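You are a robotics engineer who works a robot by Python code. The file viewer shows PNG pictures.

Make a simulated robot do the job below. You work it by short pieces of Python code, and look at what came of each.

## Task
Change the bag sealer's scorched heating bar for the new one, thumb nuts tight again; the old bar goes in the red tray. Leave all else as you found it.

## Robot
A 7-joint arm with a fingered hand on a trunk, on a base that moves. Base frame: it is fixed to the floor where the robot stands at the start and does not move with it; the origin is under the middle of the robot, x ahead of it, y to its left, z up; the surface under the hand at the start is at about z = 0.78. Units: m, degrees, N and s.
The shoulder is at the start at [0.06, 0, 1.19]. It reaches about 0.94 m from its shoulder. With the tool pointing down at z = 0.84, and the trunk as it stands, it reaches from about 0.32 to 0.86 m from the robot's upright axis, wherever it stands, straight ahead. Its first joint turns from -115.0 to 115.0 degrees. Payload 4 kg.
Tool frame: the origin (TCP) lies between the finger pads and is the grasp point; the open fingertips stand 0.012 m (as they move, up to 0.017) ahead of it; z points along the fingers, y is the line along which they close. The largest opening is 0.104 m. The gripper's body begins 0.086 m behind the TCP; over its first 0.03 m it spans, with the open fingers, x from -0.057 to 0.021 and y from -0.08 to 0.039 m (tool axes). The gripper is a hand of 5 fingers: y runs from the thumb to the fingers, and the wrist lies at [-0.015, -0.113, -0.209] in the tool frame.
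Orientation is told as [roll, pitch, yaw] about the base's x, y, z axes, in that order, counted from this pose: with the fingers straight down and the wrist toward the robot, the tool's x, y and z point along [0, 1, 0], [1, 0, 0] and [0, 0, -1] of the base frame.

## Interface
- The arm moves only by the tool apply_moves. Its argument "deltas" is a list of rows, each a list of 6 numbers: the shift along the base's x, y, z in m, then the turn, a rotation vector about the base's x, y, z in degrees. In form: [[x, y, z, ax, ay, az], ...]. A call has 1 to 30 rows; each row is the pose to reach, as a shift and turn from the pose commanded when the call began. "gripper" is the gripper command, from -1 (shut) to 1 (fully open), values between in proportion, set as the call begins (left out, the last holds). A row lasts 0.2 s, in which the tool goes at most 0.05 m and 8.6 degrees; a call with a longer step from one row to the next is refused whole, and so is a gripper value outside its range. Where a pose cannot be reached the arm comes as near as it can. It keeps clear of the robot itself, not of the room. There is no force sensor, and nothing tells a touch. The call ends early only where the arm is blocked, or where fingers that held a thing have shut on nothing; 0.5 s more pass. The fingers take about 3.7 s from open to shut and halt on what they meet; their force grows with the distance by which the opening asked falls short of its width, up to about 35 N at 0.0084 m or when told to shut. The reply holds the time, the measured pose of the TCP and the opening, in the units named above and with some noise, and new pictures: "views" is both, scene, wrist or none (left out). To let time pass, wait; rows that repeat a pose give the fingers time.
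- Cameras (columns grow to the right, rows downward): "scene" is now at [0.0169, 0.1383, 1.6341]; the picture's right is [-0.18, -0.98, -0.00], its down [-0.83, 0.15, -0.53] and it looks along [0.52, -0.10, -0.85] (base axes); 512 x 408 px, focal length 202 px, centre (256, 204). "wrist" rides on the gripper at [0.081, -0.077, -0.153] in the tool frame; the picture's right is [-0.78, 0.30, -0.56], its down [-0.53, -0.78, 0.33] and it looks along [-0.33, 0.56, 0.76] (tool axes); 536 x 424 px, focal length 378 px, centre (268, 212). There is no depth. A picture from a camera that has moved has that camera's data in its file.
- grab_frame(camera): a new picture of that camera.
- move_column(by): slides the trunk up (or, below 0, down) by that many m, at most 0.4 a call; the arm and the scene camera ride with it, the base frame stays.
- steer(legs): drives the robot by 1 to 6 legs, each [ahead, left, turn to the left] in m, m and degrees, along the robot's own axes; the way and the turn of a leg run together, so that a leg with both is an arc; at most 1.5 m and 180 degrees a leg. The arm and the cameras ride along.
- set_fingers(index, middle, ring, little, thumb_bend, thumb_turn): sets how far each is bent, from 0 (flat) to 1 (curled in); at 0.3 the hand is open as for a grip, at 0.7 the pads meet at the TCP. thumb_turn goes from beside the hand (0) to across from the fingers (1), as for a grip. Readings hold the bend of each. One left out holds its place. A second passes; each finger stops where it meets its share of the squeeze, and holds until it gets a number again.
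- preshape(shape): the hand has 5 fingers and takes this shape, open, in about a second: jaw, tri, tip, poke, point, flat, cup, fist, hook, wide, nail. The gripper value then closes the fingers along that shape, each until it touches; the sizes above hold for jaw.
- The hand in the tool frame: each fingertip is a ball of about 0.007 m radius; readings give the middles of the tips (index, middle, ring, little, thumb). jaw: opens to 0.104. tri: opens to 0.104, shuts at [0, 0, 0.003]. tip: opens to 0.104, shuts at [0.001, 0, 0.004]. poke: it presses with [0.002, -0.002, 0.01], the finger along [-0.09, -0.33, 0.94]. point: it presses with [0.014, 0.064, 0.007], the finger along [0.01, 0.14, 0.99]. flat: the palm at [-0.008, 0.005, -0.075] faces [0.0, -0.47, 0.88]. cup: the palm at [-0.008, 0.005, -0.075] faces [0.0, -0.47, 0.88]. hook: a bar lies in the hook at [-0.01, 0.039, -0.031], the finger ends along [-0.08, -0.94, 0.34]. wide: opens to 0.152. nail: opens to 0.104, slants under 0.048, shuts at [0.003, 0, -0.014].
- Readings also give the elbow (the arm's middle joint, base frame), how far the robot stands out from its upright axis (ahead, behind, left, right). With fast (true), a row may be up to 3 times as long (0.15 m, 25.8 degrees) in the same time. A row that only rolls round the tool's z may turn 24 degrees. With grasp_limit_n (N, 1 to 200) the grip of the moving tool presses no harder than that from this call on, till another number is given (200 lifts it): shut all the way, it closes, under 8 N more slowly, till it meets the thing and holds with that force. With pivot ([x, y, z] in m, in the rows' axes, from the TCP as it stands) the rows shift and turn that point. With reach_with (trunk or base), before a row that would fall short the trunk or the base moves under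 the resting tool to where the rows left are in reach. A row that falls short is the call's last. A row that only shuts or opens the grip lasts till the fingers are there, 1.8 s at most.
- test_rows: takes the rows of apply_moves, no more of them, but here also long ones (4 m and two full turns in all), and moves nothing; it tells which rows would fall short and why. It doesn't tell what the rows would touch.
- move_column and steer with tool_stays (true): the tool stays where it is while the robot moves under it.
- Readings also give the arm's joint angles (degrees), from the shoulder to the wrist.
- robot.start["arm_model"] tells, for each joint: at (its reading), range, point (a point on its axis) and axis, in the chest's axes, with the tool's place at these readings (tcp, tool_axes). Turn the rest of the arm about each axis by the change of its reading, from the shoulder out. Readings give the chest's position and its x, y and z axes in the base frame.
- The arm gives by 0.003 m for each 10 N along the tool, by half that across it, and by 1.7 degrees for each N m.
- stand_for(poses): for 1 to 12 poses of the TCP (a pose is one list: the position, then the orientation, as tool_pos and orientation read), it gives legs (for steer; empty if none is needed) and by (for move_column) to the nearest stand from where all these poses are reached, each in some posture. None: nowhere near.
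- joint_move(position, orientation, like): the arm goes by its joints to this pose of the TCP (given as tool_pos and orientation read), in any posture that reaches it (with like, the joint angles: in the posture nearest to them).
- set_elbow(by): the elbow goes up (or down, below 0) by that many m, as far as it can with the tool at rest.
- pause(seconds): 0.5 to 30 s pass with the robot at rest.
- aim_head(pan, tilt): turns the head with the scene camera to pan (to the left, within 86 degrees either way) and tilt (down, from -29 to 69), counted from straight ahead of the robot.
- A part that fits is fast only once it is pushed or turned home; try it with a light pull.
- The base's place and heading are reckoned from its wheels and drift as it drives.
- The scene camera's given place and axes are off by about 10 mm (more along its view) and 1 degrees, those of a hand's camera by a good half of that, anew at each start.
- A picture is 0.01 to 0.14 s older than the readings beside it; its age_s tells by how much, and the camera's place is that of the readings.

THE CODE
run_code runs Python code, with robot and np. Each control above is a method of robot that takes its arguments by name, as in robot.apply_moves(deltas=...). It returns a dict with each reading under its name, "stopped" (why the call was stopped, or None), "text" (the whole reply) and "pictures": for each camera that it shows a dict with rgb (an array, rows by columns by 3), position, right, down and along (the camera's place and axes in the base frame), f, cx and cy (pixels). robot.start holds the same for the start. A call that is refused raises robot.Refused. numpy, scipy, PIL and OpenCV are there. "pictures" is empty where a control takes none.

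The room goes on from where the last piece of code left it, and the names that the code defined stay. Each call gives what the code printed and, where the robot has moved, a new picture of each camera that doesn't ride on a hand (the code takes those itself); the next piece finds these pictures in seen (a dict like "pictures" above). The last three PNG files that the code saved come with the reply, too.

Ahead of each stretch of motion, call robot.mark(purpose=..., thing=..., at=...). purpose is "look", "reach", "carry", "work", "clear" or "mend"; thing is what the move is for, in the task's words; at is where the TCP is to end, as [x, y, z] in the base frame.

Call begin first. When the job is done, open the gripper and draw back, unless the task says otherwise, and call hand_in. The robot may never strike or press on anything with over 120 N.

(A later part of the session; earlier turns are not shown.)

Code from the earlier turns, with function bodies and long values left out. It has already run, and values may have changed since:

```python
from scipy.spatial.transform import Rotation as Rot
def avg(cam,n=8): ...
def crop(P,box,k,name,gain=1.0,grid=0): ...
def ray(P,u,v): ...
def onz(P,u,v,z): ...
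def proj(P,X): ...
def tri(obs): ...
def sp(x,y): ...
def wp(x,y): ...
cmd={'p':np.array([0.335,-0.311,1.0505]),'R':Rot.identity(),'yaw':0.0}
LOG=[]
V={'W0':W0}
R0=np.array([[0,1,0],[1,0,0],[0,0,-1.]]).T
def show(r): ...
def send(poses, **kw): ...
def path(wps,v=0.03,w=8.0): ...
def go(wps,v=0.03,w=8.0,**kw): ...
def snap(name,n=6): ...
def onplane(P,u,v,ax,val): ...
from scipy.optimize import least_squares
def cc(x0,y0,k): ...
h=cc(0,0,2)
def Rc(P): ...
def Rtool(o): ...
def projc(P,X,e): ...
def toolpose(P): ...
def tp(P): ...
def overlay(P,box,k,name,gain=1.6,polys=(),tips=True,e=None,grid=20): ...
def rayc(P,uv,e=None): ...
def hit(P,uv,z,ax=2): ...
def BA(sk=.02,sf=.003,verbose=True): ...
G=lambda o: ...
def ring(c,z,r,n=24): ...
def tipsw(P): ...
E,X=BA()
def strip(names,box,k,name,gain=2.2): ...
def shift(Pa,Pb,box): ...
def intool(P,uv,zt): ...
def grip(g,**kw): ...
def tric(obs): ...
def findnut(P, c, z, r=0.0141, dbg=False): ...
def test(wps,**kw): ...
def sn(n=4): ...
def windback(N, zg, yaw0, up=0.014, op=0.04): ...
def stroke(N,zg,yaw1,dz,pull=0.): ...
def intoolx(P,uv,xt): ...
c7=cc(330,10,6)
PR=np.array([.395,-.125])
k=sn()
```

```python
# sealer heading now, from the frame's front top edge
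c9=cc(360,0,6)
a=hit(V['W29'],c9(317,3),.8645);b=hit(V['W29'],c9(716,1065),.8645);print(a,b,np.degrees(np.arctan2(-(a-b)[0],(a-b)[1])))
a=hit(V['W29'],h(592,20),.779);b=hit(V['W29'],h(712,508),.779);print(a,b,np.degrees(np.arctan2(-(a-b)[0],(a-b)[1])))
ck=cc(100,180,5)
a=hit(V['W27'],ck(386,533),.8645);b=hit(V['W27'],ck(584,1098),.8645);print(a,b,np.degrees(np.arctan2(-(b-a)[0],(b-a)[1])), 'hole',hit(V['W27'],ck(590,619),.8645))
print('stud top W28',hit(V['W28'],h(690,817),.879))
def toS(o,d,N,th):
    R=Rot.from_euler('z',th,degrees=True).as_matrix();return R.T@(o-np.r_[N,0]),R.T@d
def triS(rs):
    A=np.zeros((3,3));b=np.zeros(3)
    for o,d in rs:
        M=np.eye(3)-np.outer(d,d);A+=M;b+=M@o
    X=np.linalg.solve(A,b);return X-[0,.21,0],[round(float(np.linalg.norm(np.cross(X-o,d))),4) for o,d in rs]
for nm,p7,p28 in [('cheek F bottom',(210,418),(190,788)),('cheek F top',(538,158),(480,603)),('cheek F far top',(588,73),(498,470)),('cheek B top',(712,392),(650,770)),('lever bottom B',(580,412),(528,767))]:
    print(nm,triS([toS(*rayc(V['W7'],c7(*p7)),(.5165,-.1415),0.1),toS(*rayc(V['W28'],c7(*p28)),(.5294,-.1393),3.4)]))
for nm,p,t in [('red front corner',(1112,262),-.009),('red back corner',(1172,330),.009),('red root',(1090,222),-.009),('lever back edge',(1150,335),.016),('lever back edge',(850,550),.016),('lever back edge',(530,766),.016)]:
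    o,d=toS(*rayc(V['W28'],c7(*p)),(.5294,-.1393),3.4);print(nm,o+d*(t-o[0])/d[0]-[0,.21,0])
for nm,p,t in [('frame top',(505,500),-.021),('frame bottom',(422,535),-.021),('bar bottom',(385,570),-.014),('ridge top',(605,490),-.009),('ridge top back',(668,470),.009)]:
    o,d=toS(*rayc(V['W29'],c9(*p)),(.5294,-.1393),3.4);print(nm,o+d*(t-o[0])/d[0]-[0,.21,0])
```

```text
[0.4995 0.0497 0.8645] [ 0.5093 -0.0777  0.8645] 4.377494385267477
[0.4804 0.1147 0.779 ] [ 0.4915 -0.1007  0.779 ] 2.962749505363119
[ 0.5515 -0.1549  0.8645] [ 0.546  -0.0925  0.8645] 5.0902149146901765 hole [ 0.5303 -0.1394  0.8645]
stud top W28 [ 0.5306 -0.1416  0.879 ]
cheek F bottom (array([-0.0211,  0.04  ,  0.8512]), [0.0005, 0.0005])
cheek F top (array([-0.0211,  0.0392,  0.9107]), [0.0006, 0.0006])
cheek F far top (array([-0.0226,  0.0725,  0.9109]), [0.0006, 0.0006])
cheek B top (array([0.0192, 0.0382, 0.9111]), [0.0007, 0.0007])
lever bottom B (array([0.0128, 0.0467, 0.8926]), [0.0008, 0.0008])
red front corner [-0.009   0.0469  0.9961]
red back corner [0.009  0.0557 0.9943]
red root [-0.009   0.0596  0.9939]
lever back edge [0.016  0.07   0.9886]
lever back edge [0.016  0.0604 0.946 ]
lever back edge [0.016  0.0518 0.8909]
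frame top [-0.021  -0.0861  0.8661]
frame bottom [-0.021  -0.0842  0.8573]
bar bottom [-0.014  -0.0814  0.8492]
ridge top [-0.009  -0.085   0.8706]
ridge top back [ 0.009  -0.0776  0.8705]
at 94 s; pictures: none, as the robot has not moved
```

```python
cmd['t']=np.zeros(2)
def RR(yaw,t): return Rot.from_euler('z',yaw,degrees=True)*Rot.from_euler('y',-t[0],degrees=True)*Rot.from_euler('x',-t[1],degrees=True)
def mkrows(ch):
    rows=[];prev=np.zeros(3);Ri=RR(cmd['yaw'],cmd['t']).inv()
    for q in ch:
        rv=(RR(q[3],q[4:6])*Ri).as_rotvec(degrees=True);n=np.linalg.norm(rv)
        if n>1e-6: rv=min([rv/n*(n+360*j) for j in (-2,-1,0,1)],key=lambda c:np.linalg.norm(c-prev))
        prev=rv;rows.append([float(x) for x in [*(np.array(q[:3])-cmd['p']),*rv]])
    return rows
def full(q): return np.array([*q[:4],*cmd['t']],float) if len(q)==4 else np.array(q,float)
def send(poses,**kw):
    r=None;poses=[full(q) for q in poses]
    for i in range(0,len(poses),30):
        ch=poses[i:i+30]
        r=robot.apply_moves(deltas=mkrows(ch),**kw); kw={k:v for k,v in kw.items() if k=='fast'}
        cmd['p']=ch[-1][:3].copy();cmd['yaw']=float(ch[-1][3]);cmd['t']=ch[-1][4:6].copy()
        LOG.append((cmd['p'].copy(),cmd['yaw'],{k:v for k,v in r.items() if k!='pictures'}))
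        if r['stopped']: print('STOPPED',r['text']); break
    return r
def path(wps,v=0.03,w=8.0):
    # waypoint: (x,y,z,yaw[,speed[,(lean,side)]])
    out=[];a=np.array([*cmd['p'],cmd['yaw'],*cmd['t']])
    for q in wps:
        vv=q[4] if len(q)>4 and q[4] else v
        b=np.array([*q[:4],*(q[5] if len(q)>5 else a[4:6])],float)
        n=max(1,int(np.ceil(max(np.linalg.norm(b[:3]-a[:3])/vv,np.linalg.norm(b[3:]-a[3:])/w)-1e-9)))
        out+=[a+(b-a)*(i+1)/n for i in range(n)];a=b
    return out
def test(wps):
    t=robot.test_rows(deltas=mkrows(path(wps,.06,20)[:30]))['text'].split('\n')[0];print(t);return t.startswith('every')
AM=robot.start['arm_model']
def fk(r):
    q=np.array(r['joint angles'])-AM['at'];pts=np.array(AM['point']+[AM['tcp']]);ax=np.array(AM['axis'])
    for i in range(7):
        R=Rot.from_rotvec(ax[i]/np.linalg.norm(ax[i])*q[i],degrees=True).as_matrix()
        pts[i+1:]=(pts[i+1:]-pts[i])@R.T+pts[i];ax[i+1:]=ax[i+1:]@R.T
    return pts@np.array(r['chest axes'])+r['chest position']
LEV=np.array([[.512,.121+.029*s,.995+.15*s] for s in np.linspace(0,1,10)]+[[.511+dx,.165+dy,1.18] for dx in(-.015,.015) for dy in (0,.04)])
def armclear(r):
    p=fk(r);seg=np.vstack([np.linspace(p[3],p[5],30),np.linspace(p[5],p[6],8)])
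    return round(float(np.min(np.linalg.norm(seg[:,None]-LEV[None],axis=2))),3)
print([ (y,armclear(r)) for c,y,r in LOG][-12:],fk(LOG[-1][2])[[3,5,7]])
TL=(7,3);NL=np.array([.5155,.0705])
robot.mark(purpose='clear',thing='right thumb nut',at=[*PR,0.83])
r=send([(*PR,.7905,60)]*3+path([(*PR,.7915,60),(*PR,.82,60,.01)]),gripper=G(.042));show(r)
k=sn();uv=findnut(V[k],PR,.794,dbg=True);print(k,hit(V[k],uv,.7935));crop(V[k],(120,200,340,400),4,'a.png',2,20)
robot.mark(purpose='reach',thing='left thumb nut',at=[*NL,0.88])
wp_=[(.41,-.09,.885,45,None,(2,1)),(.47,.0,.915,15,None,(5,2)),(NL[0]-.004,NL[1]-.012,.905,-3,None,TL)]
assert test(wp_+[(*NL,.88,-8),(*NL,.88,152)])
r=go(wp_,v=.03)
k=sn(6);P=V[k];print(k,tp(P),armclear(r));uv=findnut(P,NL,.88,dbg=True);print(hit(P,uv,.880))
crop(P,(0,0,536,424),2,'b.png',1.8,20);
```

```text
[(111.54545454545453, 0.168), (228.0, 0.083), (-138.0, 0.167), (-138.0, 0.164), (-138.0, 0.164), (111.28571428571428, 0.174), (228.0, 0.084), (228.0, 0.088), (95.0, 0.196), (60.0, 0.18), (60.0, 0.179), (60.0, 0.179)] [[ 0.4073  0.0205  1.239 ]
 [ 0.3493 -0.2302  1.0018]
 [ 0.3937 -0.1241  0.793 ]]
stopped: None | t 96.4 pos [0.3952, -0.1238, 0.8204] ori [-0.1, 0.0, 60.1] open 0.042 bend [0.54, 0.54, 0.95, 0.96, 0.54, 1.0]
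  tips [[0.0093, 0.0279, 0.0042], [-0.0091, 0.0274, 0.0039], [-0.0251, -0.0068, -0.0564], [-0.0366, -0.0081, -0.0621], [0.0005, -0.0295, 0.003]] 
  q [-4.6, 78.3, -49.9, 109.8, -77.1, -84.2, 13.6] elbow [0.4025, 0.0279, 1.2587] cmd [ 0.395 -0.125  0.82 ] 60.0
bore [238.3981 300.8447] [234 295  10  13 103] 1.7721673066875911
W32 [ 0.3951 -0.1259  0.7935]
every row is in reach
stopped: None | t 99.0 pos [0.51, 0.0604, 0.9028] ori [-2.7, -7.1, -3.2] open 0.0417 bend [0.54, 0.54, 0.95, 0.96, 0.54, 1.0]
  tips [[0.0093, 0.0279, 0.0042], [-0.0091, 0.0274, 0.0039], [-0.0251, -0.0068, -0.0564], [-0.0364, -0.0082, -0.0609], [0.0005, -0.0295, 0.003]] 
  q [-50.9, 57.2, -43.8, 123.9, -15.4, -30.6, 53.9] elbow [0.2454, 0.2272, 1.3801] cmd [0.5115 0.0585 0.905 ] -3.0
W33 (array([0.5101, 0.0627, 0.9011]), array([-2.7375, -7.0119, -3.1586])) 0.118
bore [230.7159 278.0227] [226 273  10  12  88] 2.9308279879477834
[0.5171 0.0707 0.88  ]
at 99 s; pictures: scene, a.png, b.png
```

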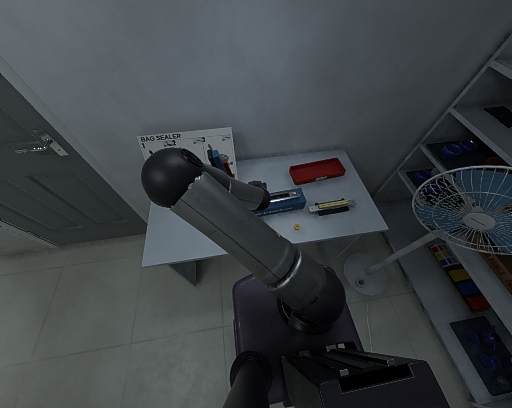

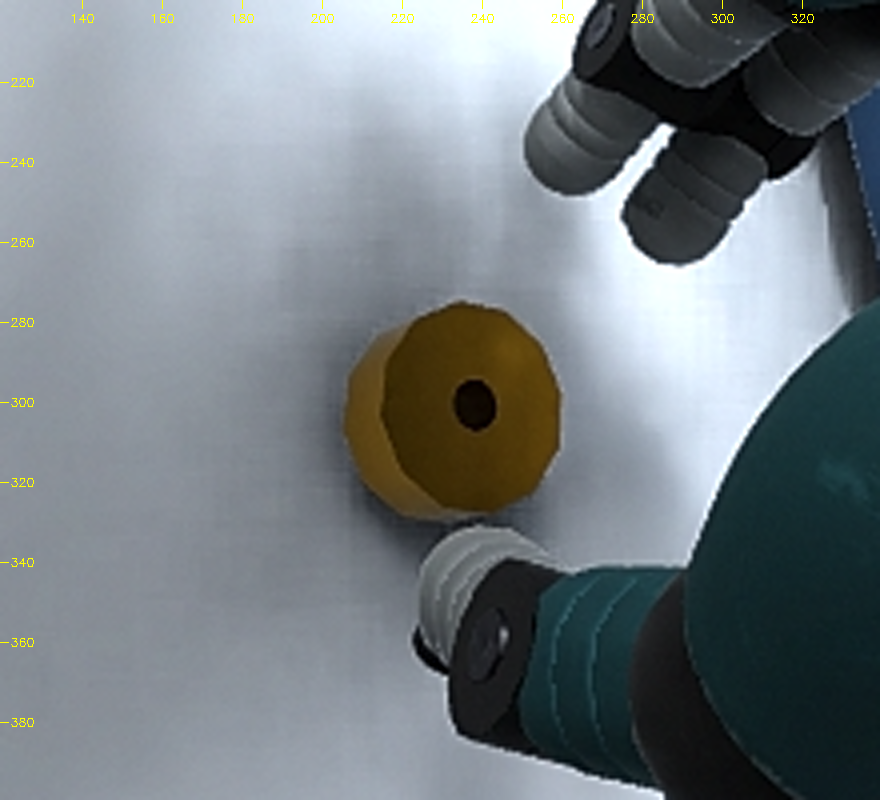

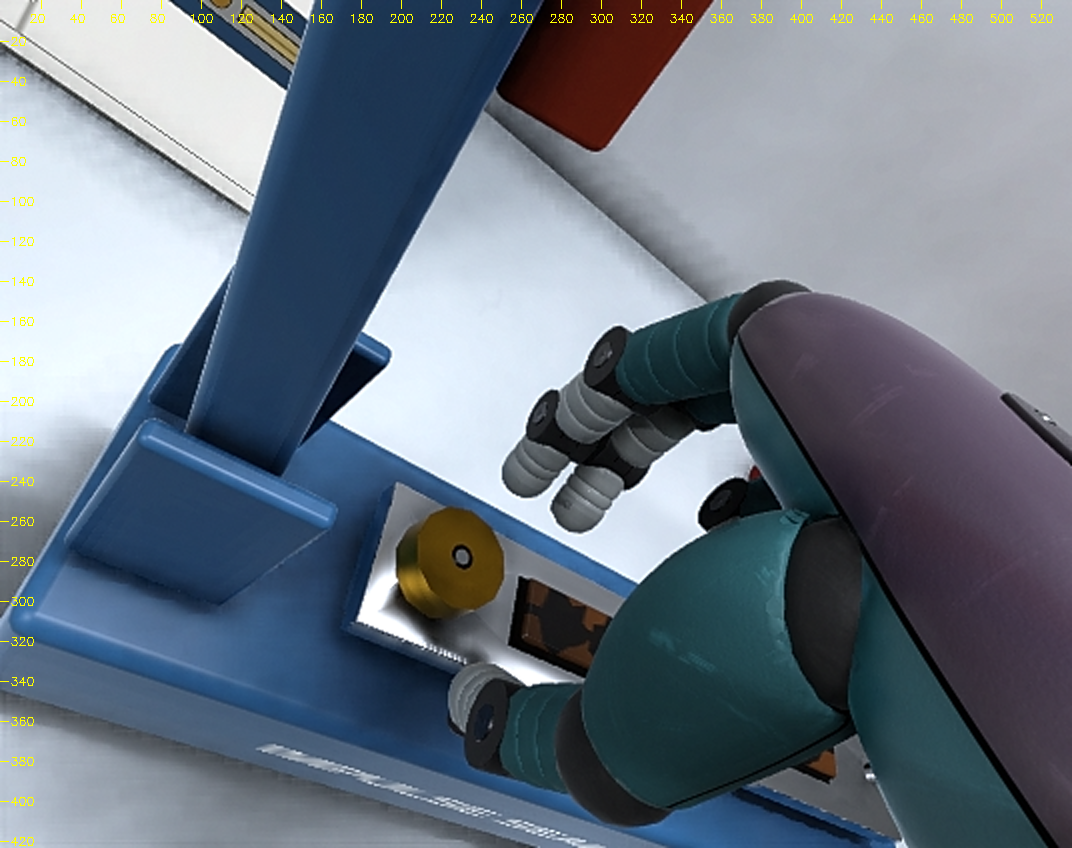

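```python
TA=np.array(AM['tool_axes']).T
def fkq(q):
    dq=np.array(q)-AM['at'];pts=np.array(AM['point']+[AM['tcp']]);ax=np.array(AM['axis']);Rt=TA.copy()
    for i in range(7):
        R=Rot.from_rotvec(ax[i]/np.linalg.norm(ax[i])*dq[i],degrees=True).as_matrix()
        pts[i+1:]=(pts[i+1:]-pts[i])@R.T+pts[i];ax[i+1:]=ax[i+1:]@R.T;Rt=R@Rt
    return pts+[.002,0,1.19],ax,Rt
RG=np.array(AM['range'])
def sim(q,poses,lim=True):
    q=np.array(q,float);out=[]
    for p in poses:
        Rd=RR(p[3],p[4:6]).as_matrix()@R0
        for _ in range(12):
            pts,ax,Rt=fkq(q);J=np.vstack([np.cross(ax,pts[7]-pts[:7]).T,ax.T])
            e=np.r_[p[:3]-pts[7],Rot.from_matrix(Rd@Rt.T).as_rotvec()]
            q+=np.degrees(J.T@np.linalg.solve(J@J.T+1e-5*np.eye(6),e))*.6
        pts=fkq(q)[0];seg=np.vstack([np.linspace(pts[3],pts[5],30),np.linspace(pts[5],pts[6],8)])
        out.append((round(p[3]),q.round(0).copy(),pts[3].round(3),round(float(np.min(np.linalg.norm(seg[:,None]-LEV[None],axis=2))),3)))
    return out
o=sim(V['W5']['read']['joint angles'],[np.array([.514,-.139,.88,y,0,0]) for y in range(-120,241,5)])
for x in o:
    if x[0] in(0,105,185,240): print(x)
print()
o=sim(LOG[-1][2]['joint angles'],[np.array([.516,.07,.88,y,7,3]) for y in range(-10,161,5)])
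for x in o[::3]: print(x)
P=V['W33']
for nm,p,z in [('frame FL',(357,622),.865),('frame BL',(397,483),.865),('win FL',(509,645),.865),('win BL',(520,578),.865),('cheek F',(335,512),.911),('cheek B',(389,354),.911),('studR',(872,773),.879)]: print(nm,hit(P,h(*p),z))
print('red',hit(P,h(602,152),.507,0))
```

```text
(0, array([ 13.,  50., -13., 113., -50., -28.,  35.]), array([ 0.321, -0.06 ,  1.417]), 0.286)
(105, array([  17.,   65.,  -16.,   73., -138.,  -77.,   26.]), array([ 0.365, -0.092,  1.338]), 0.321)
(185, array([   3.,   68.,  -16.,   67., -176.,  -82.,  -20.]), array([ 0.385, -0.015,  1.323]), 0.222)
(240, array([  -8.,   59.,  -17.,   87., -202.,  -55.,  -47.]), array([0.36 , 0.042, 1.368]), 0.164)

(-10, array([-54.,  63., -43., 120.,  -6., -24.,  57.]), array([0.242, 0.253, 1.352]), 0.098)
(5, array([-48.,  62., -42., 121., -19., -38.,  52.]), array([0.268, 0.229, 1.356]), 0.11)
(20, array([-42.,  62., -43., 121., -33., -50.,  47.]), array([0.292, 0.208, 1.353]), 0.121)
(35, array([-37.,  64., -44., 118., -46., -60.,  42.]), array([0.312, 0.189, 1.345]), 0.13)
(50, array([-33.,  66., -46., 113., -58., -69.,  38.]), array([0.329, 0.174, 1.334]), 0.136)
(65, array([-30.,  68., -48., 106., -68., -76.,  33.]), array([0.343, 0.162, 1.321]), 0.141)
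(80, array([-28.,  71., -49.,  99., -78., -83.,  29.]), array([0.354, 0.154, 1.306]), 0.135)
(95, array([-26.,  73., -50.,  91., -86., -90.,  24.]), array([0.362, 0.148, 1.291]), 0.124)
(110, array([-25.,  76., -51.,  84., -94., -95.,  18.]), array([0.368, 0.146, 1.276]), 0.111)
(125, array([ -25.,   78.,  -52.,   76., -101., -100.,   12.]), array([0.371, 0.147, 1.262]), 0.097)
(140, array([ -26.,   80.,  -53.,   69., -108., -104.,    5.]), array([0.371, 0.152, 1.249]), 0.081)
(155, array([ -27.,   82.,  -54.,   64., -115., -106.,   -4.]), array([0.369, 0.16 , 1.237]), 0.062)
frame FL [0.4955 0.0865 0.865 ]
frame BL [0.5367 0.0891 0.865 ]
win FL [0.5084 0.0411 0.865 ]
win BL [0.5293 0.0423 0.865 ]
cheek F [0.4939 0.1159 0.911 ]
cheek B [0.535  0.1184 0.911 ]
studR [ 0.5214 -0.1153  0.879 ]
red [0.507  0.1273 0.9952]
at 99 s; pictures: none, as the robot has not moved
```

```python
r=robot.set_elbow(by=0.09);LOG.append((cmd['p'].copy(),cmd['yaw'],{k:v for k,v in r.items() if k!='pictures'}));show(r)
o=sim(r['joint angles'],[np.array([.516,.07,.88,y,7,3]) for y in range(-10,161,5)])
for x in o[::6]+o[-2:]: print(x)
k=sn(6);P=V[k];print(k,tp(P),armclear(r));uv=findnut(P,NL,.88,dbg=True);q=hit(P,uv,.880);print(q)
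```

```text
stopped: None | t 100.6 pos [0.5106, 0.061, 0.9027] ori [-3.1, -7.1, -3.1] open 0.0417 bend [0.54, 0.54, 0.95, 0.96, 0.54, 1.0]
  tips [[0.0093, 0.0279, 0.0042], [-0.0091, 0.0274, 0.0039], [-0.0251, -0.0068, -0.0564], [-0.0364, -0.0082, -0.0609], [0.0005, -0.0295, 0.003]] 
  q [-24.3, 45.5, -13.9, 123.8, 14.2, -30.3, 5.6] elbow [0.2891, 0.1019, 1.4353] cmd [0.5115 0.0585 0.905 ] -3.0
(-10, array([-31.,  51., -16., 120.,  27., -29.,   6.]), array([0.295, 0.14 , 1.41 ]), 0.098)
(20, array([ -9.,  49.,  -6., 121., -20., -36.,   7.]), array([0.324, 0.04 , 1.418]), 0.121)
(50, array([  8.,  51.,   2., 113., -70., -35.,  17.]), array([ 0.331, -0.035,  1.41 ]), 0.136)
(80, array([   6.,   55.,   -3.,   99., -108.,  -50.,   31.]), array([ 0.347, -0.032,  1.389]), 0.143)
(110, array([   2.,   61.,   -6.,   84., -130.,  -68.,   29.]), array([ 0.368, -0.012,  1.358]), 0.142)
(140, array([  -2.,   67.,   -7.,   69., -146.,  -83.,   20.]), array([0.383, 0.014, 1.326]), 0.132)
(155, array([  -5.,   69.,   -7.,   64., -154.,  -88.,   14.]), array([0.388, 0.03 , 1.313]), 0.124)
(160, array([  -6.,   70.,   -7.,   63., -156.,  -90.,   11.]), array([0.388, 0.036, 1.31 ]), 0.12)
W34 (array([0.5094, 0.0615, 0.9033]), array([-2.8986, -7.0506, -3.1237])) 0.117
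bore [232.5185 278.642 ] [228 273  10  12  81] 6.218227996751469
[0.5179 0.0672 0.88  ]
at 101 s; pictures: scene
```

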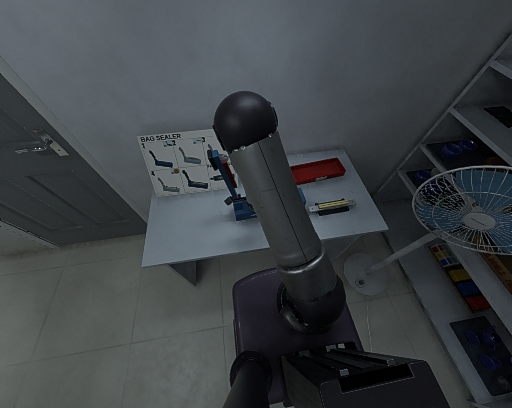

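```python
def Rz(a): return Rot.from_euler('z',a,degrees=True).as_matrix()
def pnp(P,items,x0):
    Xs=np.array([i[0] for i in items]);U=np.array([i[1] for i in items])
    f=lambda x:(projc(P,Xs@Rz(x[3]).T+x[:3],E)-U).ravel()
    s=least_squares(f,x0,x_scale=[.001,.001,.001,.2]);return s.x,np.round(s.fun,1)
x,res=pnp(V['W33'],[((0,0,.8797),(230.7,278.0)),((-.021,.0167,.865),h(357,622)),((.021,.0167,.865),h(397,483)),((-.0108,-.0293,.865),h(509,645)),((.0108,-.0293,.865),h(520,578))],[.517,.07,0,3.5]);print(x,res,toolpose(V['W33'])[0]-x[:3])
r=go([(.518,.0665,.8945,-8)],v=.006)
k=sn(6);P=V[k];print(k,tp(P),armclear(r));uv=findnut(P,NL,.88,dbg=True);q=hit(P,uv,.880);print(q,q-toolpose(P)[0])
overlay(P,(150,200,330,370),7,'a.png',2,[ring(q,.880,.0141)]);
```

```text
[ 0.5176  0.0706 -0.0007  3.2742] [-0.6 -0.1  0.1  0.5  0.8 -0.3 -0.2  0.4 -0.1 -0.6] [-0.0075 -0.0079  0.9018]
stopped: None | t 102.3 pos [0.5171, 0.0676, 0.8933] ori [-3.2, -7.0, -7.9] open 0.0417 bend [0.54, 0.54, 0.95, 0.96, 0.54, 1.0]
  tips [[0.0093, 0.0279, 0.0042], [-0.0091, 0.0274, 0.0039], [-0.0251, -0.0068, -0.0564], [-0.0364, -0.0082, -0.0609], [0.0005, -0.0295, 0.003]] 
  q [-29.1, 48.1, -16.3, 121.0, 23.1, -27.9, 5.0] elbow [0.2922, 0.1273, 1.4237] cmd [0.518  0.0665 0.8945] -8.0
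W35 (array([0.5186, 0.0667, 0.8927]), array([-2.9657, -6.9117, -7.9591])) 0.101
bore [247.6061 293.0909] [243 287  10  13  99] 5.857749603993943
[0.5178 0.0676 0.88  ] [-0.0008  0.0009 -0.0127]
at 102 s; pictures: scene, a.png
```

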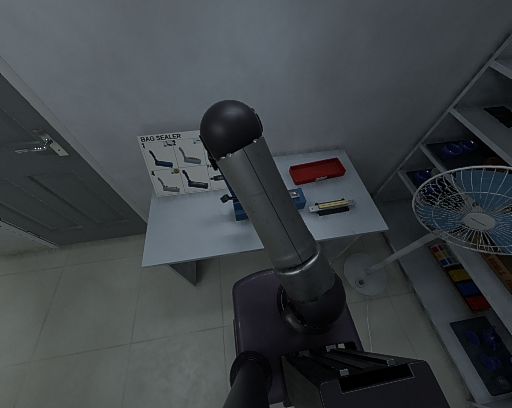

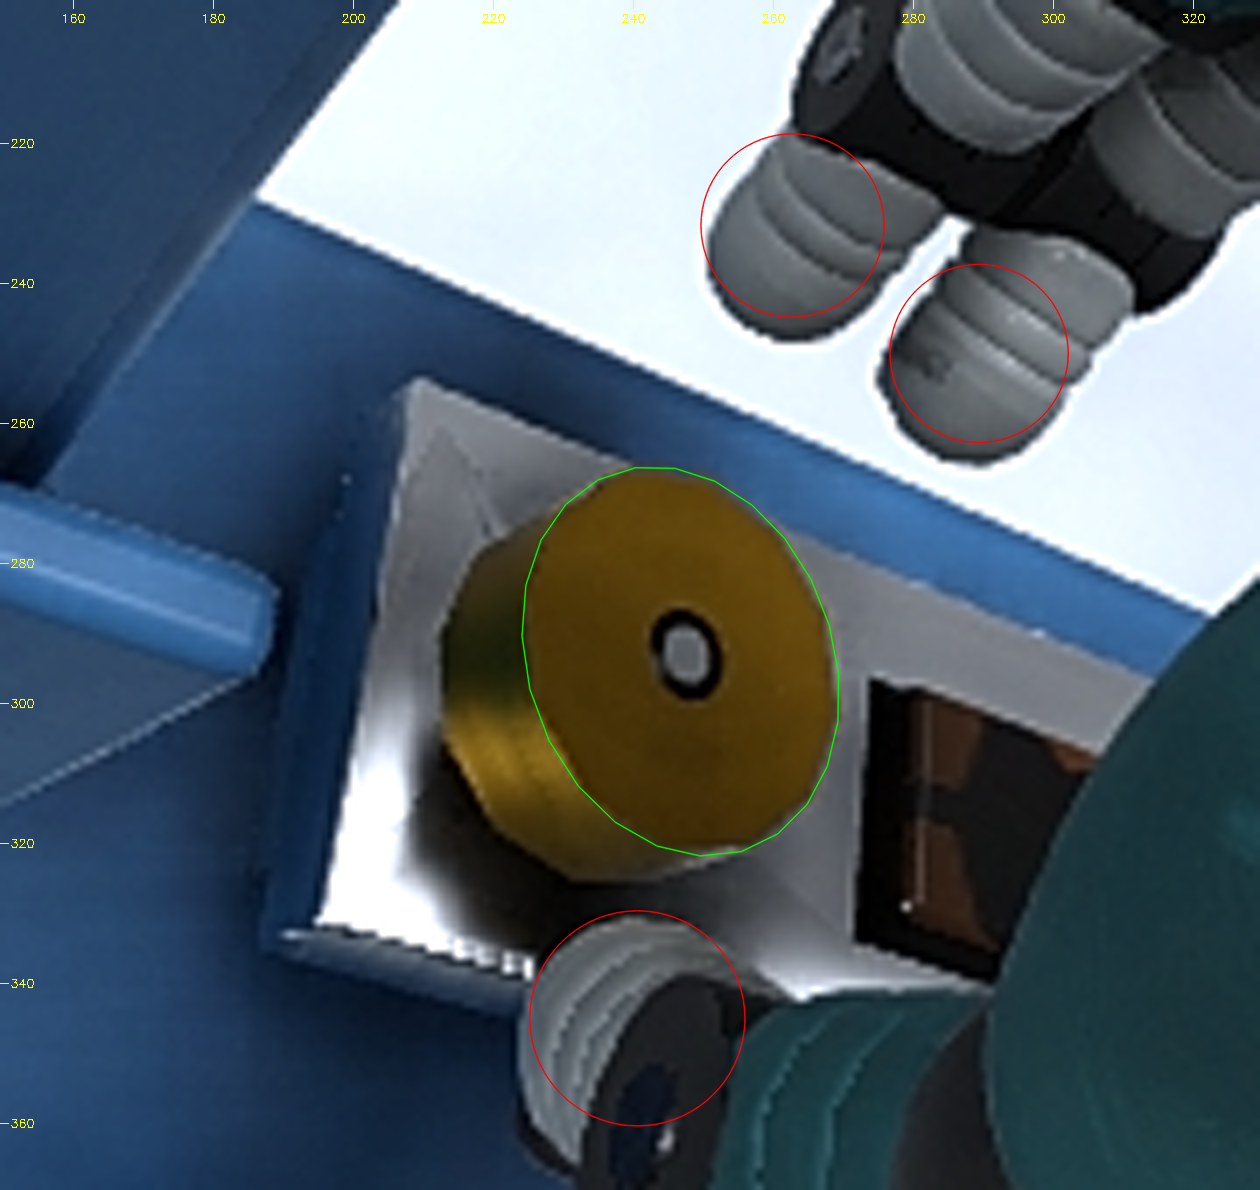

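```python
NL=np.array([.5173,.0678])
r=go([(*NL,.8800,-8)],v=.005)
r=grip(-1)
k0=sn();uv=findnut(V[k0],NL,.88,dbg=True);print(tp(V[k0]))
robot.mark(purpose='work',thing='left thumb nut',at=[*NL,0.88])
if uv is not None and np.linalg.norm(uv-[266,285])<6:
    r=go([(NL[0]-.0005,NL[1]+.0005,.8800,45)],w=8.5)
k1=sn();uv=findnut(V[k1],NL,.88,dbg=True);print(tp(V[k1]),armclear(r))
strip([k0,k1],(196,200,330,360),5,'c.png',3);crop(V[k1],(0,0,536,424),2,'b.png',1.8,20);
```

```text
stopped: None | t 103.3 pos [0.5176, 0.0687, 0.8791] ori [-3.2, -7.0, -7.9] open 0.0417 bend [0.54, 0.54, 0.95, 0.96, 0.54, 1.0]
  tips [[0.0093, 0.0279, 0.0042], [-0.0091, 0.0274, 0.0039], [-0.0251, -0.0068, -0.0564], [-0.0364, -0.0082, -0.0609], [0.0005, -0.0295, 0.003]] 
  q [-28.6, 50.7, -15.4, 120.4, 23.0, -29.8, 5.9] elbow [0.2974, 0.1303, 1.4112] cmd [0.5173 0.0678 0.88  ] -8.0
stopped: None | t 105.1 pos [0.5181, 0.0687, 0.8793] ori [-2.9, -6.7, -7.8] open 0.0188 bend [0.62, 0.62, 1.0, 1.0, 0.62, 1.0]
  tips [[0.0092, 0.0178, 0.0037], [-0.0091, 0.0171, 0.0035], [-0.0252, -0.0069, -0.0633], [-0.036, -0.0083, -0.0684], [-0.0004, -0.0178, 0.0034]] 
  q [-28.5, 50.6, -15.4, 120.3, 22.9, -29.5, 5.8] elbow [0.3009, 0.1284, 1.411] cmd [0.5173 0.0678 0.88  ] -8.0
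bore [267.8317 284.2475] [263 278  11  14 101] 0.9096156172498492
(array([0.5167, 0.0679, 0.878 ]), array([-2.899 , -6.6848, -7.8952]))
stopped: None | t 107.2 pos [0.513, 0.074, 0.8786] ori [-2.5, -6.7, 45.1] open 0.0179 bend [0.7, 0.61, 1.0, 1.0, 0.62, 0.97]
  tips [[0.0078, 0.0107, 0.0021], [-0.0091, 0.0186, 0.0051], [-0.0247, -0.0049, -0.0647], [-0.0369, -0.0043, -0.0709], [0.0078, -0.0162, 0.0018]] 
  q [6.8, 50.5, 2.4, 114.5, -61.7, -33.6, 14.1] elbow [0.3275, -0.03, 1.4127] cmd [0.5168 0.0683 0.88  ] 45.0
bore [279.9444 293.1556] [276 287   9  13  90] 2.3348433590198034
(array([0.5126, 0.0732, 0.8784]), array([-2.6038, -6.7061, 45.2118])) 0.132
at 107 s; pictures: scene, c.png, b.png
```

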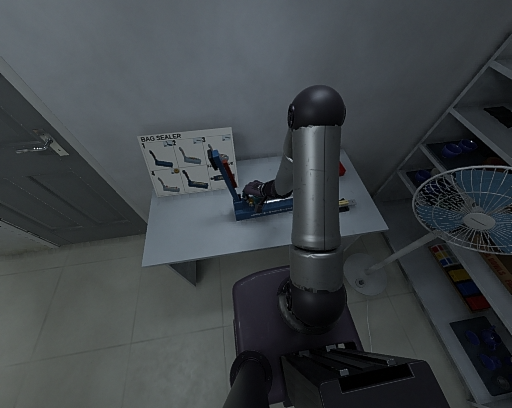

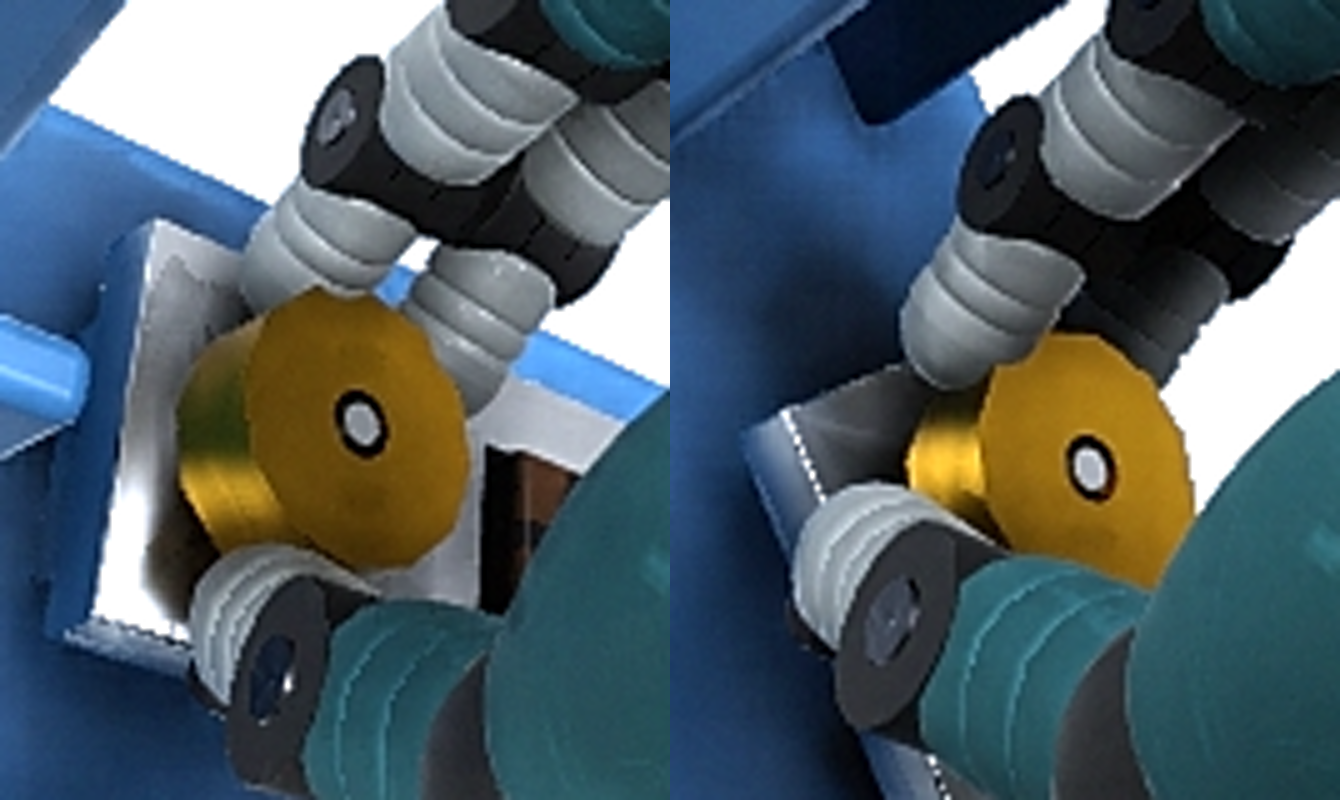

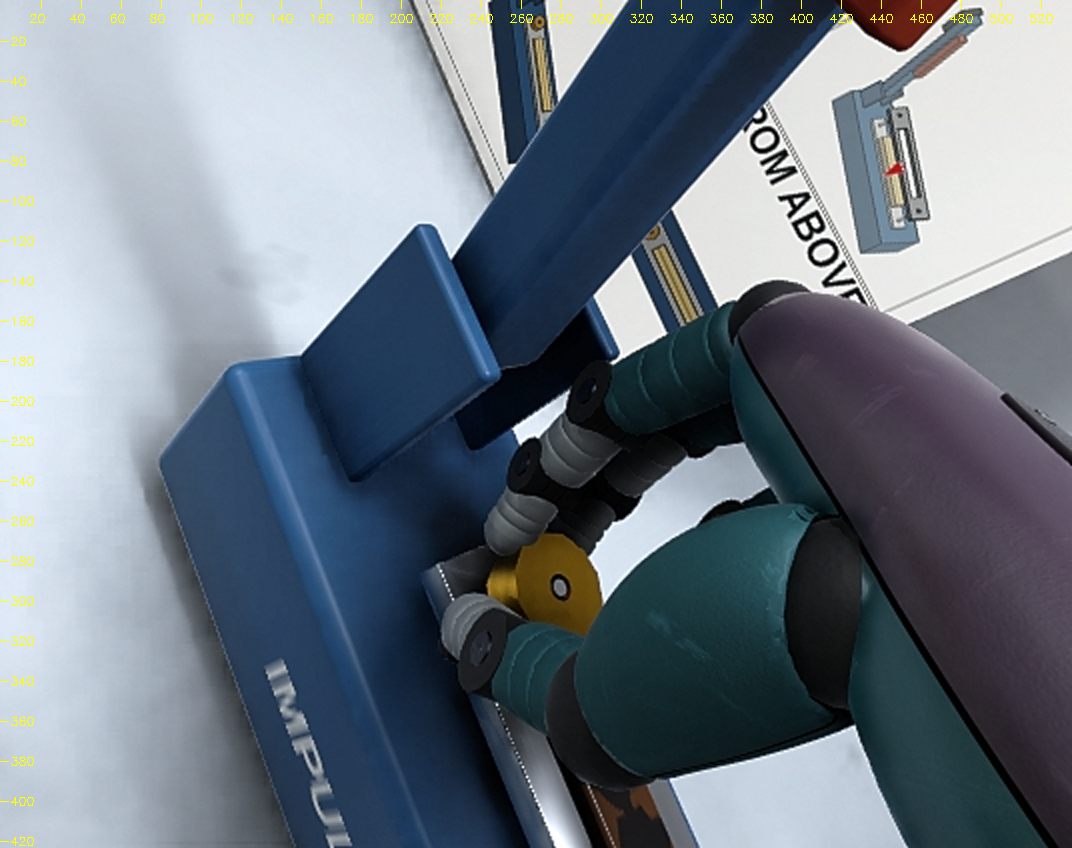

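```python
robot.mark(purpose='mend',thing='left thumb nut',at=[*NL,0.893])
r=send([(*cmd['p'],cmd['yaw'])]+path([(NL[0],NL[1]-.002,.893,40,.005),(*NL,.893,-5,None,(0,0))],w=8.5),gripper=G(.04));show(r)
k=sn(6);P=V[k];print(k,tp(P),armclear(r));uv=findnut(P,NL,.88,dbg=True);q=hit(P,uv,.880);print(q,q-toolpose(P)[0])
overlay(P,(150,150,380,370),5,'a.png',2,[ring(q,.880,.0141)]);
for nm,vw,uv_,xs in [('open idx DIP','W3',(286.8,180),(.015,.017,.019)),('open idx PIP','W3',(309.5,170),(.015,.017,.019)),('mid DIP','W6',h(615,492),(-.007,-.009,-.011)),('mid PIP','W6',h(700,420),(-.007,-.009,-.011)),('idx DIP c','W6',h(550,456),(.007,.009,.011)),('idx PIP c','W6',h(617,396),(.007,.009,.011))]:
    print(nm,[intoolx(V[vw],uv_,x) for x in xs])
crop(V['W6'],(230,140,400,300),7,'b.png',3.5,10);
```

```text
stopped: None | t 110.6 pos [0.5158, 0.0663, 0.8937] ori [0.0, 0.2, -5.1] open 0.0406 bend [0.54, 0.55, 0.95, 0.96, 0.54, 1.0]
  tips [[0.0091, 0.0274, 0.0039], [-0.0089, 0.0271, 0.0038], [-0.0251, -0.0067, -0.0549], [-0.0359, -0.0084, -0.0618], [0.0, -0.0276, 0.0028]] 
  q [-23.0, 45.9, -14.6, 118.8, 6.5, -18.8, 14.3] elbow [0.2896, 0.1004, 1.4354] cmd [0.5173 0.0678 0.893 ] -5.0
W38 (array([0.5157, 0.0665, 0.8917]), array([ 0.0946,  0.2306, -5.0521])) 0.1
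bore [249.981  287.3238] [245 281  11  13 105] 1.8369315688248335
[0.5163 0.0682 0.88  ] [ 0.0007  0.0016 -0.0117]
open idx DIP [array([ 0.015 ,  0.0506, -0.0141]), array([ 0.017 ,  0.0467, -0.0185]), array([ 0.019 ,  0.0428, -0.0228])]
open idx PIP [array([ 0.015 ,  0.0461, -0.0341]), array([ 0.017 ,  0.0423, -0.0377]), array([ 0.019 ,  0.0385, -0.0414])]
mid DIP [array([-0.007 ,  0.0227, -0.0153]), array([-0.009 ,  0.025 , -0.0121]), array([-0.011 ,  0.0273, -0.0089])]
mid PIP [array([-0.007 ,  0.0341, -0.0415]), array([-0.009 ,  0.0366, -0.039 ]), array([-0.011 ,  0.0392, -0.0364])]
idx DIP c [array([ 0.007 ,  0.0294, -0.0028]), array([ 0.009 ,  0.0265, -0.007 ]), array([ 0.011 ,  0.0236, -0.0111])]
idx PIP c [array([ 0.007 ,  0.0385, -0.0265]), array([ 0.009 ,  0.0353, -0.03  ]), array([ 0.011 ,  0.0322, -0.0335])]
at 111 s; pictures: scene, a.png, b.png
```

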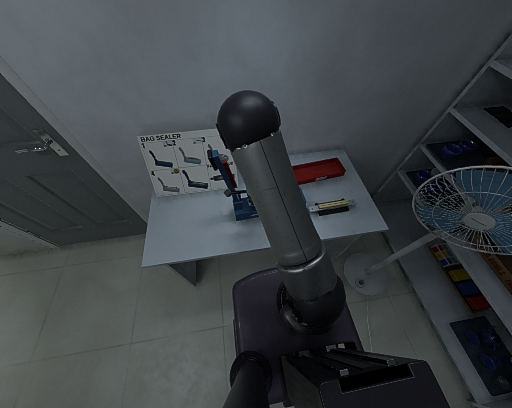

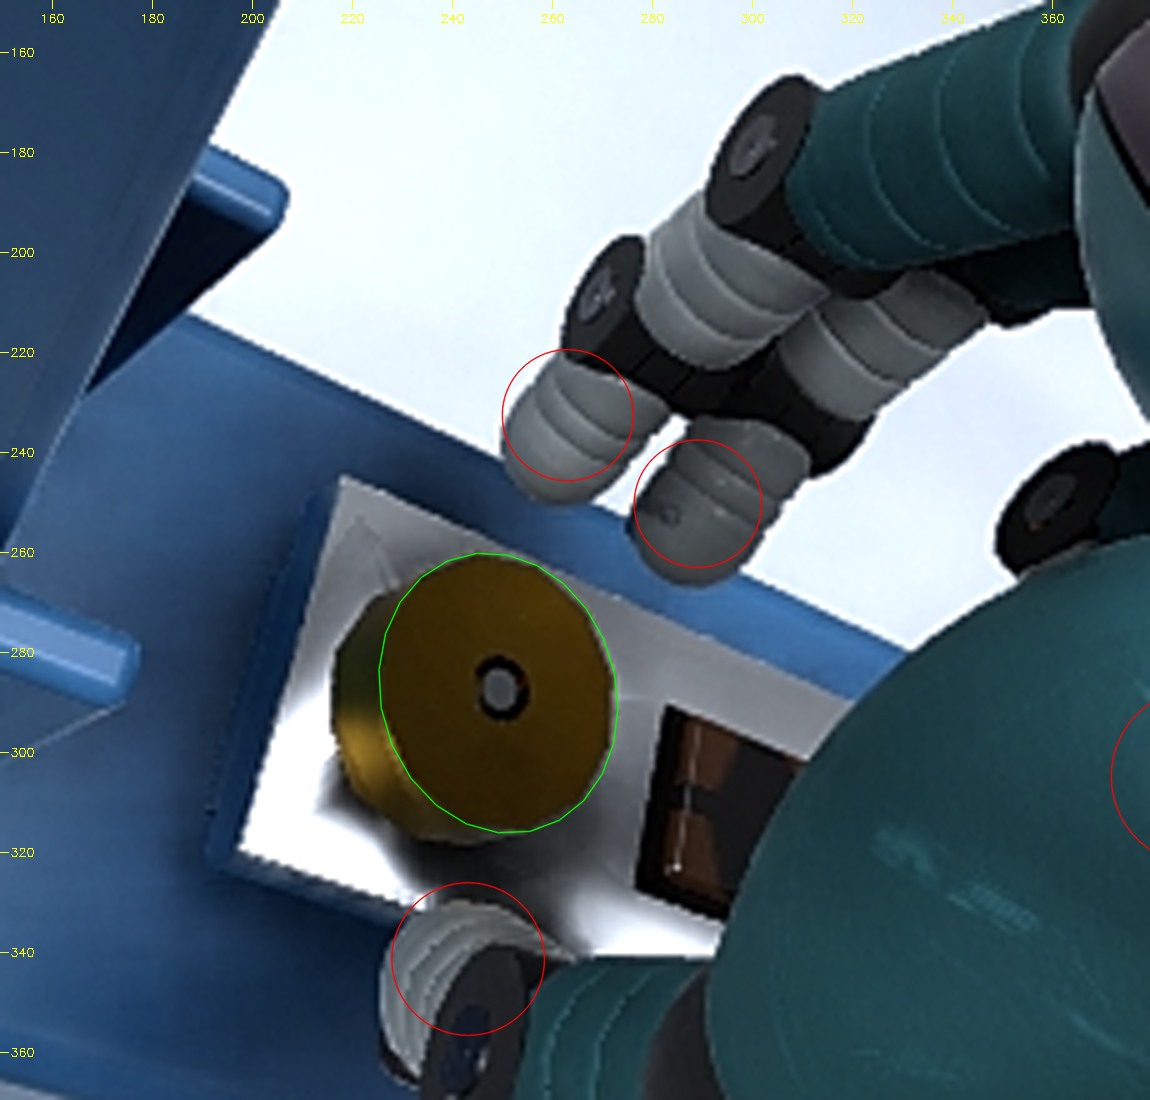

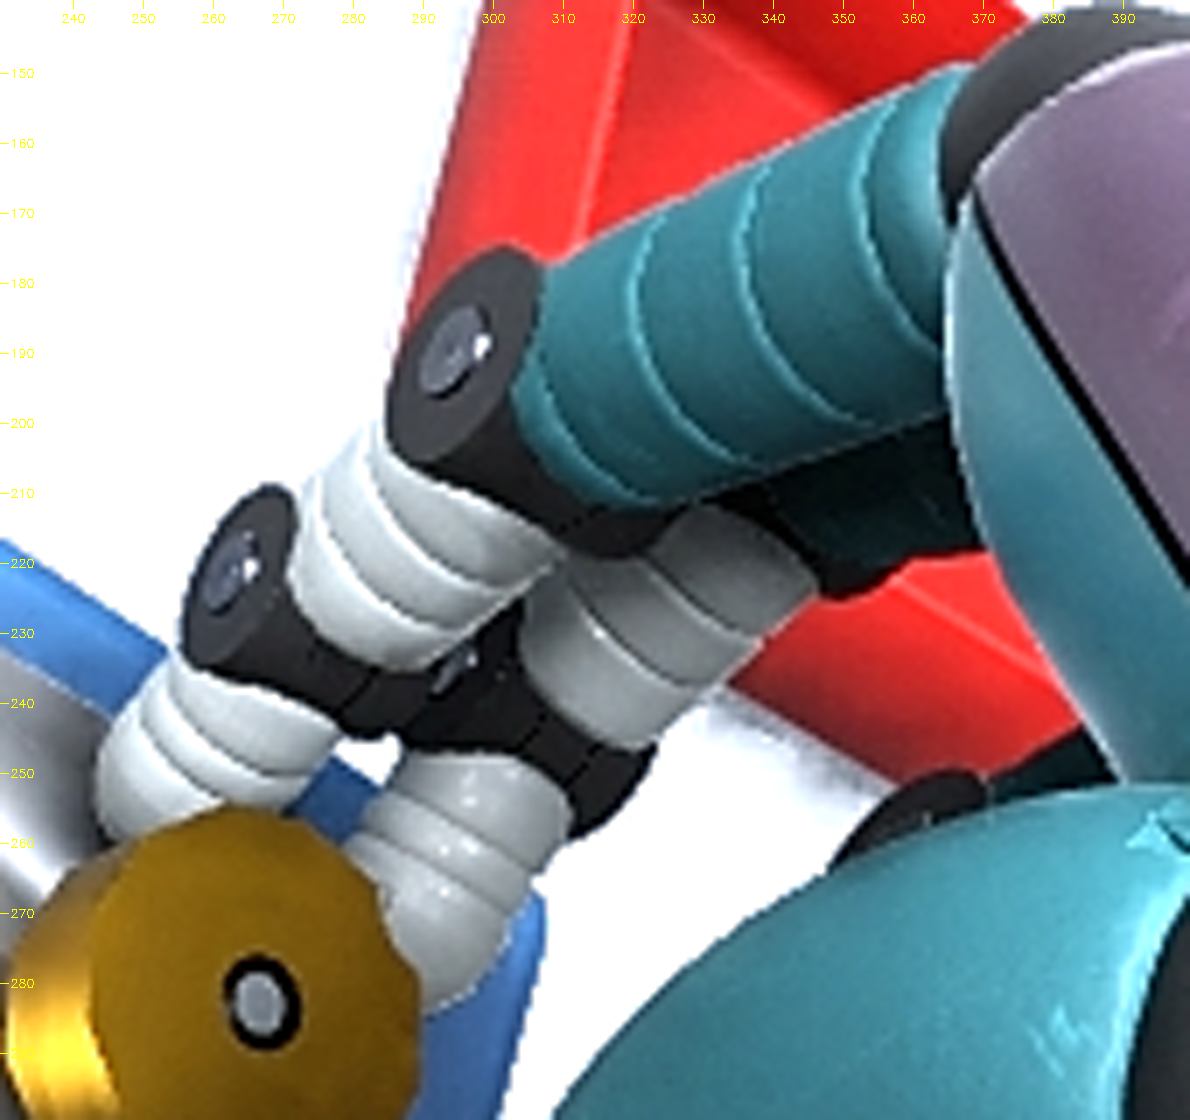

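```python
from scipy.ndimage import map_coordinates
def samp(P,uv): return np.stack([map_coordinates(P['rgb'][...,c],[uv[...,1],uv[...,0]],order=1,mode='nearest') for c in range(3)],-1)
def nutang(P,N,z=None):
    z=toolpose(P)[0][2]+.002 if z is None else z
    uv=findnut(P,N,z);c=hit(P,uv,z)
    A=np.radians(np.arange(0,360,2.));best=[]
    for R in np.arange(.0132,.0147,.0001):
      for ph in np.arange(0,30,1.):
        rr=R*np.cos(np.radians(15))/np.cos((A-np.radians(ph))%np.radians(30)-np.radians(15))
        f=lambda r:samp(P,projc(P,c+np.stack([r*np.cos(A),r*np.sin(A),0*A],-1),E))
        g=np.linalg.norm(f(rr+.0003)-f(rr-.0003),axis=-1);best.append((g,R,ph))
    Gm=np.array([b[0] for b in best]);sc=((Gm/(Gm.max(0)+6))**2).sum(1);i=sc.argmax()
    return best[i][2],round(best[i][1],4)
for k_,N,z in [('W4',X['nutR'],.88),('W5',X['nutR'],None),('W6',X['nutR'],None),('W7',X['nutR'],None),('W8',X['nutR'],None),('W9',X['nutR'],None),('W33',NL,.88),('W35',NL,.88),('W36',NL,.88),('W37',NL,.88),('W38',NL,.88)]: print(k_,V[k_]['cmd'][1],nutang(V[k_],N,z))
NL=np.array([.5172,.0686])
robot.mark(purpose='work',thing='left thumb nut',at=[*NL,0.878])
r=go([(*NL,.8782,-8)],v=.005)
r=grip(-1)
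k0=sn();uv=findnut(V[k0],NL,.88,dbg=True);print(k0,tp(V[k0]),nutang(V[k0],NL,.88))
if uv is not None and np.linalg.norm(uv-[268,285])<6:
    r=go([(*NL,.8782,30)],w=6.5)
k1=sn();uv=findnut(V[k1],NL,.88,dbg=True);print(k1,tp(V[k1]),armclear(r),nutang(V[k1],NL,.88))
strip([k0,k1],(196,200,330,360),5,'c.png',3);crop(V[k1],(0,0,536,424),2,'b.png',1.8,20);
```

```text
W4 -120.0 (np.float64(0.0), np.float64(0.0141))
W5 -120.0 (np.float64(3.0), np.float64(0.0141))
W6 0.0 (np.float64(2.0), np.float64(0.0141))
W7 105.0 (np.float64(18.0), np.float64(0.0141))
W8 185.0 (np.float64(6.0), np.float64(0.0141))
W9 240.0 (np.float64(0.0), np.float64(0.0141))
W33 -3.0 (np.float64(3.0), np.float64(0.014))
W35 -8.0 (np.float64(4.0), np.float64(0.0141))
W36 -8.0 (np.float64(3.0), np.float64(0.0141))
W37 45.0 (np.float64(29.0), np.float64(0.0141))
W38 -5.0 (np.float64(29.0), np.float64(0.0141))
stopped: None | t 111.8 pos [0.5169, 0.0673, 0.8784] ori [-0.3, 0.2, -8.1] open 0.0407 bend [0.54, 0.55, 0.95, 0.96, 0.54, 1.0]
  tips [[0.0091, 0.0274, 0.0039], [-0.0089, 0.0271, 0.0038], [-0.0251, -0.0067, -0.0549], [-0.0359, -0.0084, -0.0618], [0.0, -0.0276, 0.0028]] 
  q [-25.7, 48.9, -16.3, 117.6, 10.8, -19.3, 15.2] elbow [0.2979, 0.1114, 1.4205] cmd [0.5172 0.0686 0.8782] -8.0
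stopped: None | t 113.7 pos [0.5167, 0.0669, 0.8782] ori [-0.2, 0.2, -8.1] open 0.0191 bend [0.59, 0.64, 0.99, 1.0, 0.63, 1.0]
  tips [[0.0088, 0.0208, 0.0043], [-0.0103, 0.0157, 0.0035], [-0.0248, -0.0077, -0.0612], [-0.0357, -0.0075, -0.0668], [-0.0004, -0.0169, 0.0035]] 
  q [-25.7, 48.9, -16.2, 117.6, 10.8, -19.2, 15.3] elbow [0.2979, 0.1114, 1.4205] cmd [0.5172 0.0686 0.8782] -8.0
bore [266.4876 282.6529] [261 276  12  14 121] 1.757560545922625
W39 (array([0.5155, 0.0681, 0.8779]), array([-0.1212,  0.3447, -8.0625])) (np.float64(27.0), np.float64(0.0142))
stopped: None | t 115.5 pos [0.5215, 0.064, 0.8794] ori [-0.5, 0.0, 29.1] open 0.0191 bend [0.56, 0.69, 1.0, 1.0, 0.64, 1.0]
  tips [[0.0059, 0.0246, 0.0054], [-0.0093, 0.012, 0.0016], [-0.0254, -0.004, -0.0654], [-0.0376, -0.0062, -0.071], [-0.0053, -0.0129, 0.0006]] 
  q [7.5, 48.5, 8.0, 114.4, -41.6, -19.6, 10.4] elbow [0.3184, -0.0326, 1.4226] cmd [0.5172 0.0686 0.8782] 30.0
bore [259.2373 279.5085] [254 273  11  14 118] 3.6353918761533963
W40 (array([0.5207, 0.063 , 0.8785]), array([-0.4084,  0.1018, 29.1484])) 0.12 (np.float64(17.0), np.float64(0.0142))
at 116 s; pictures: scene, c.png, b.png
```

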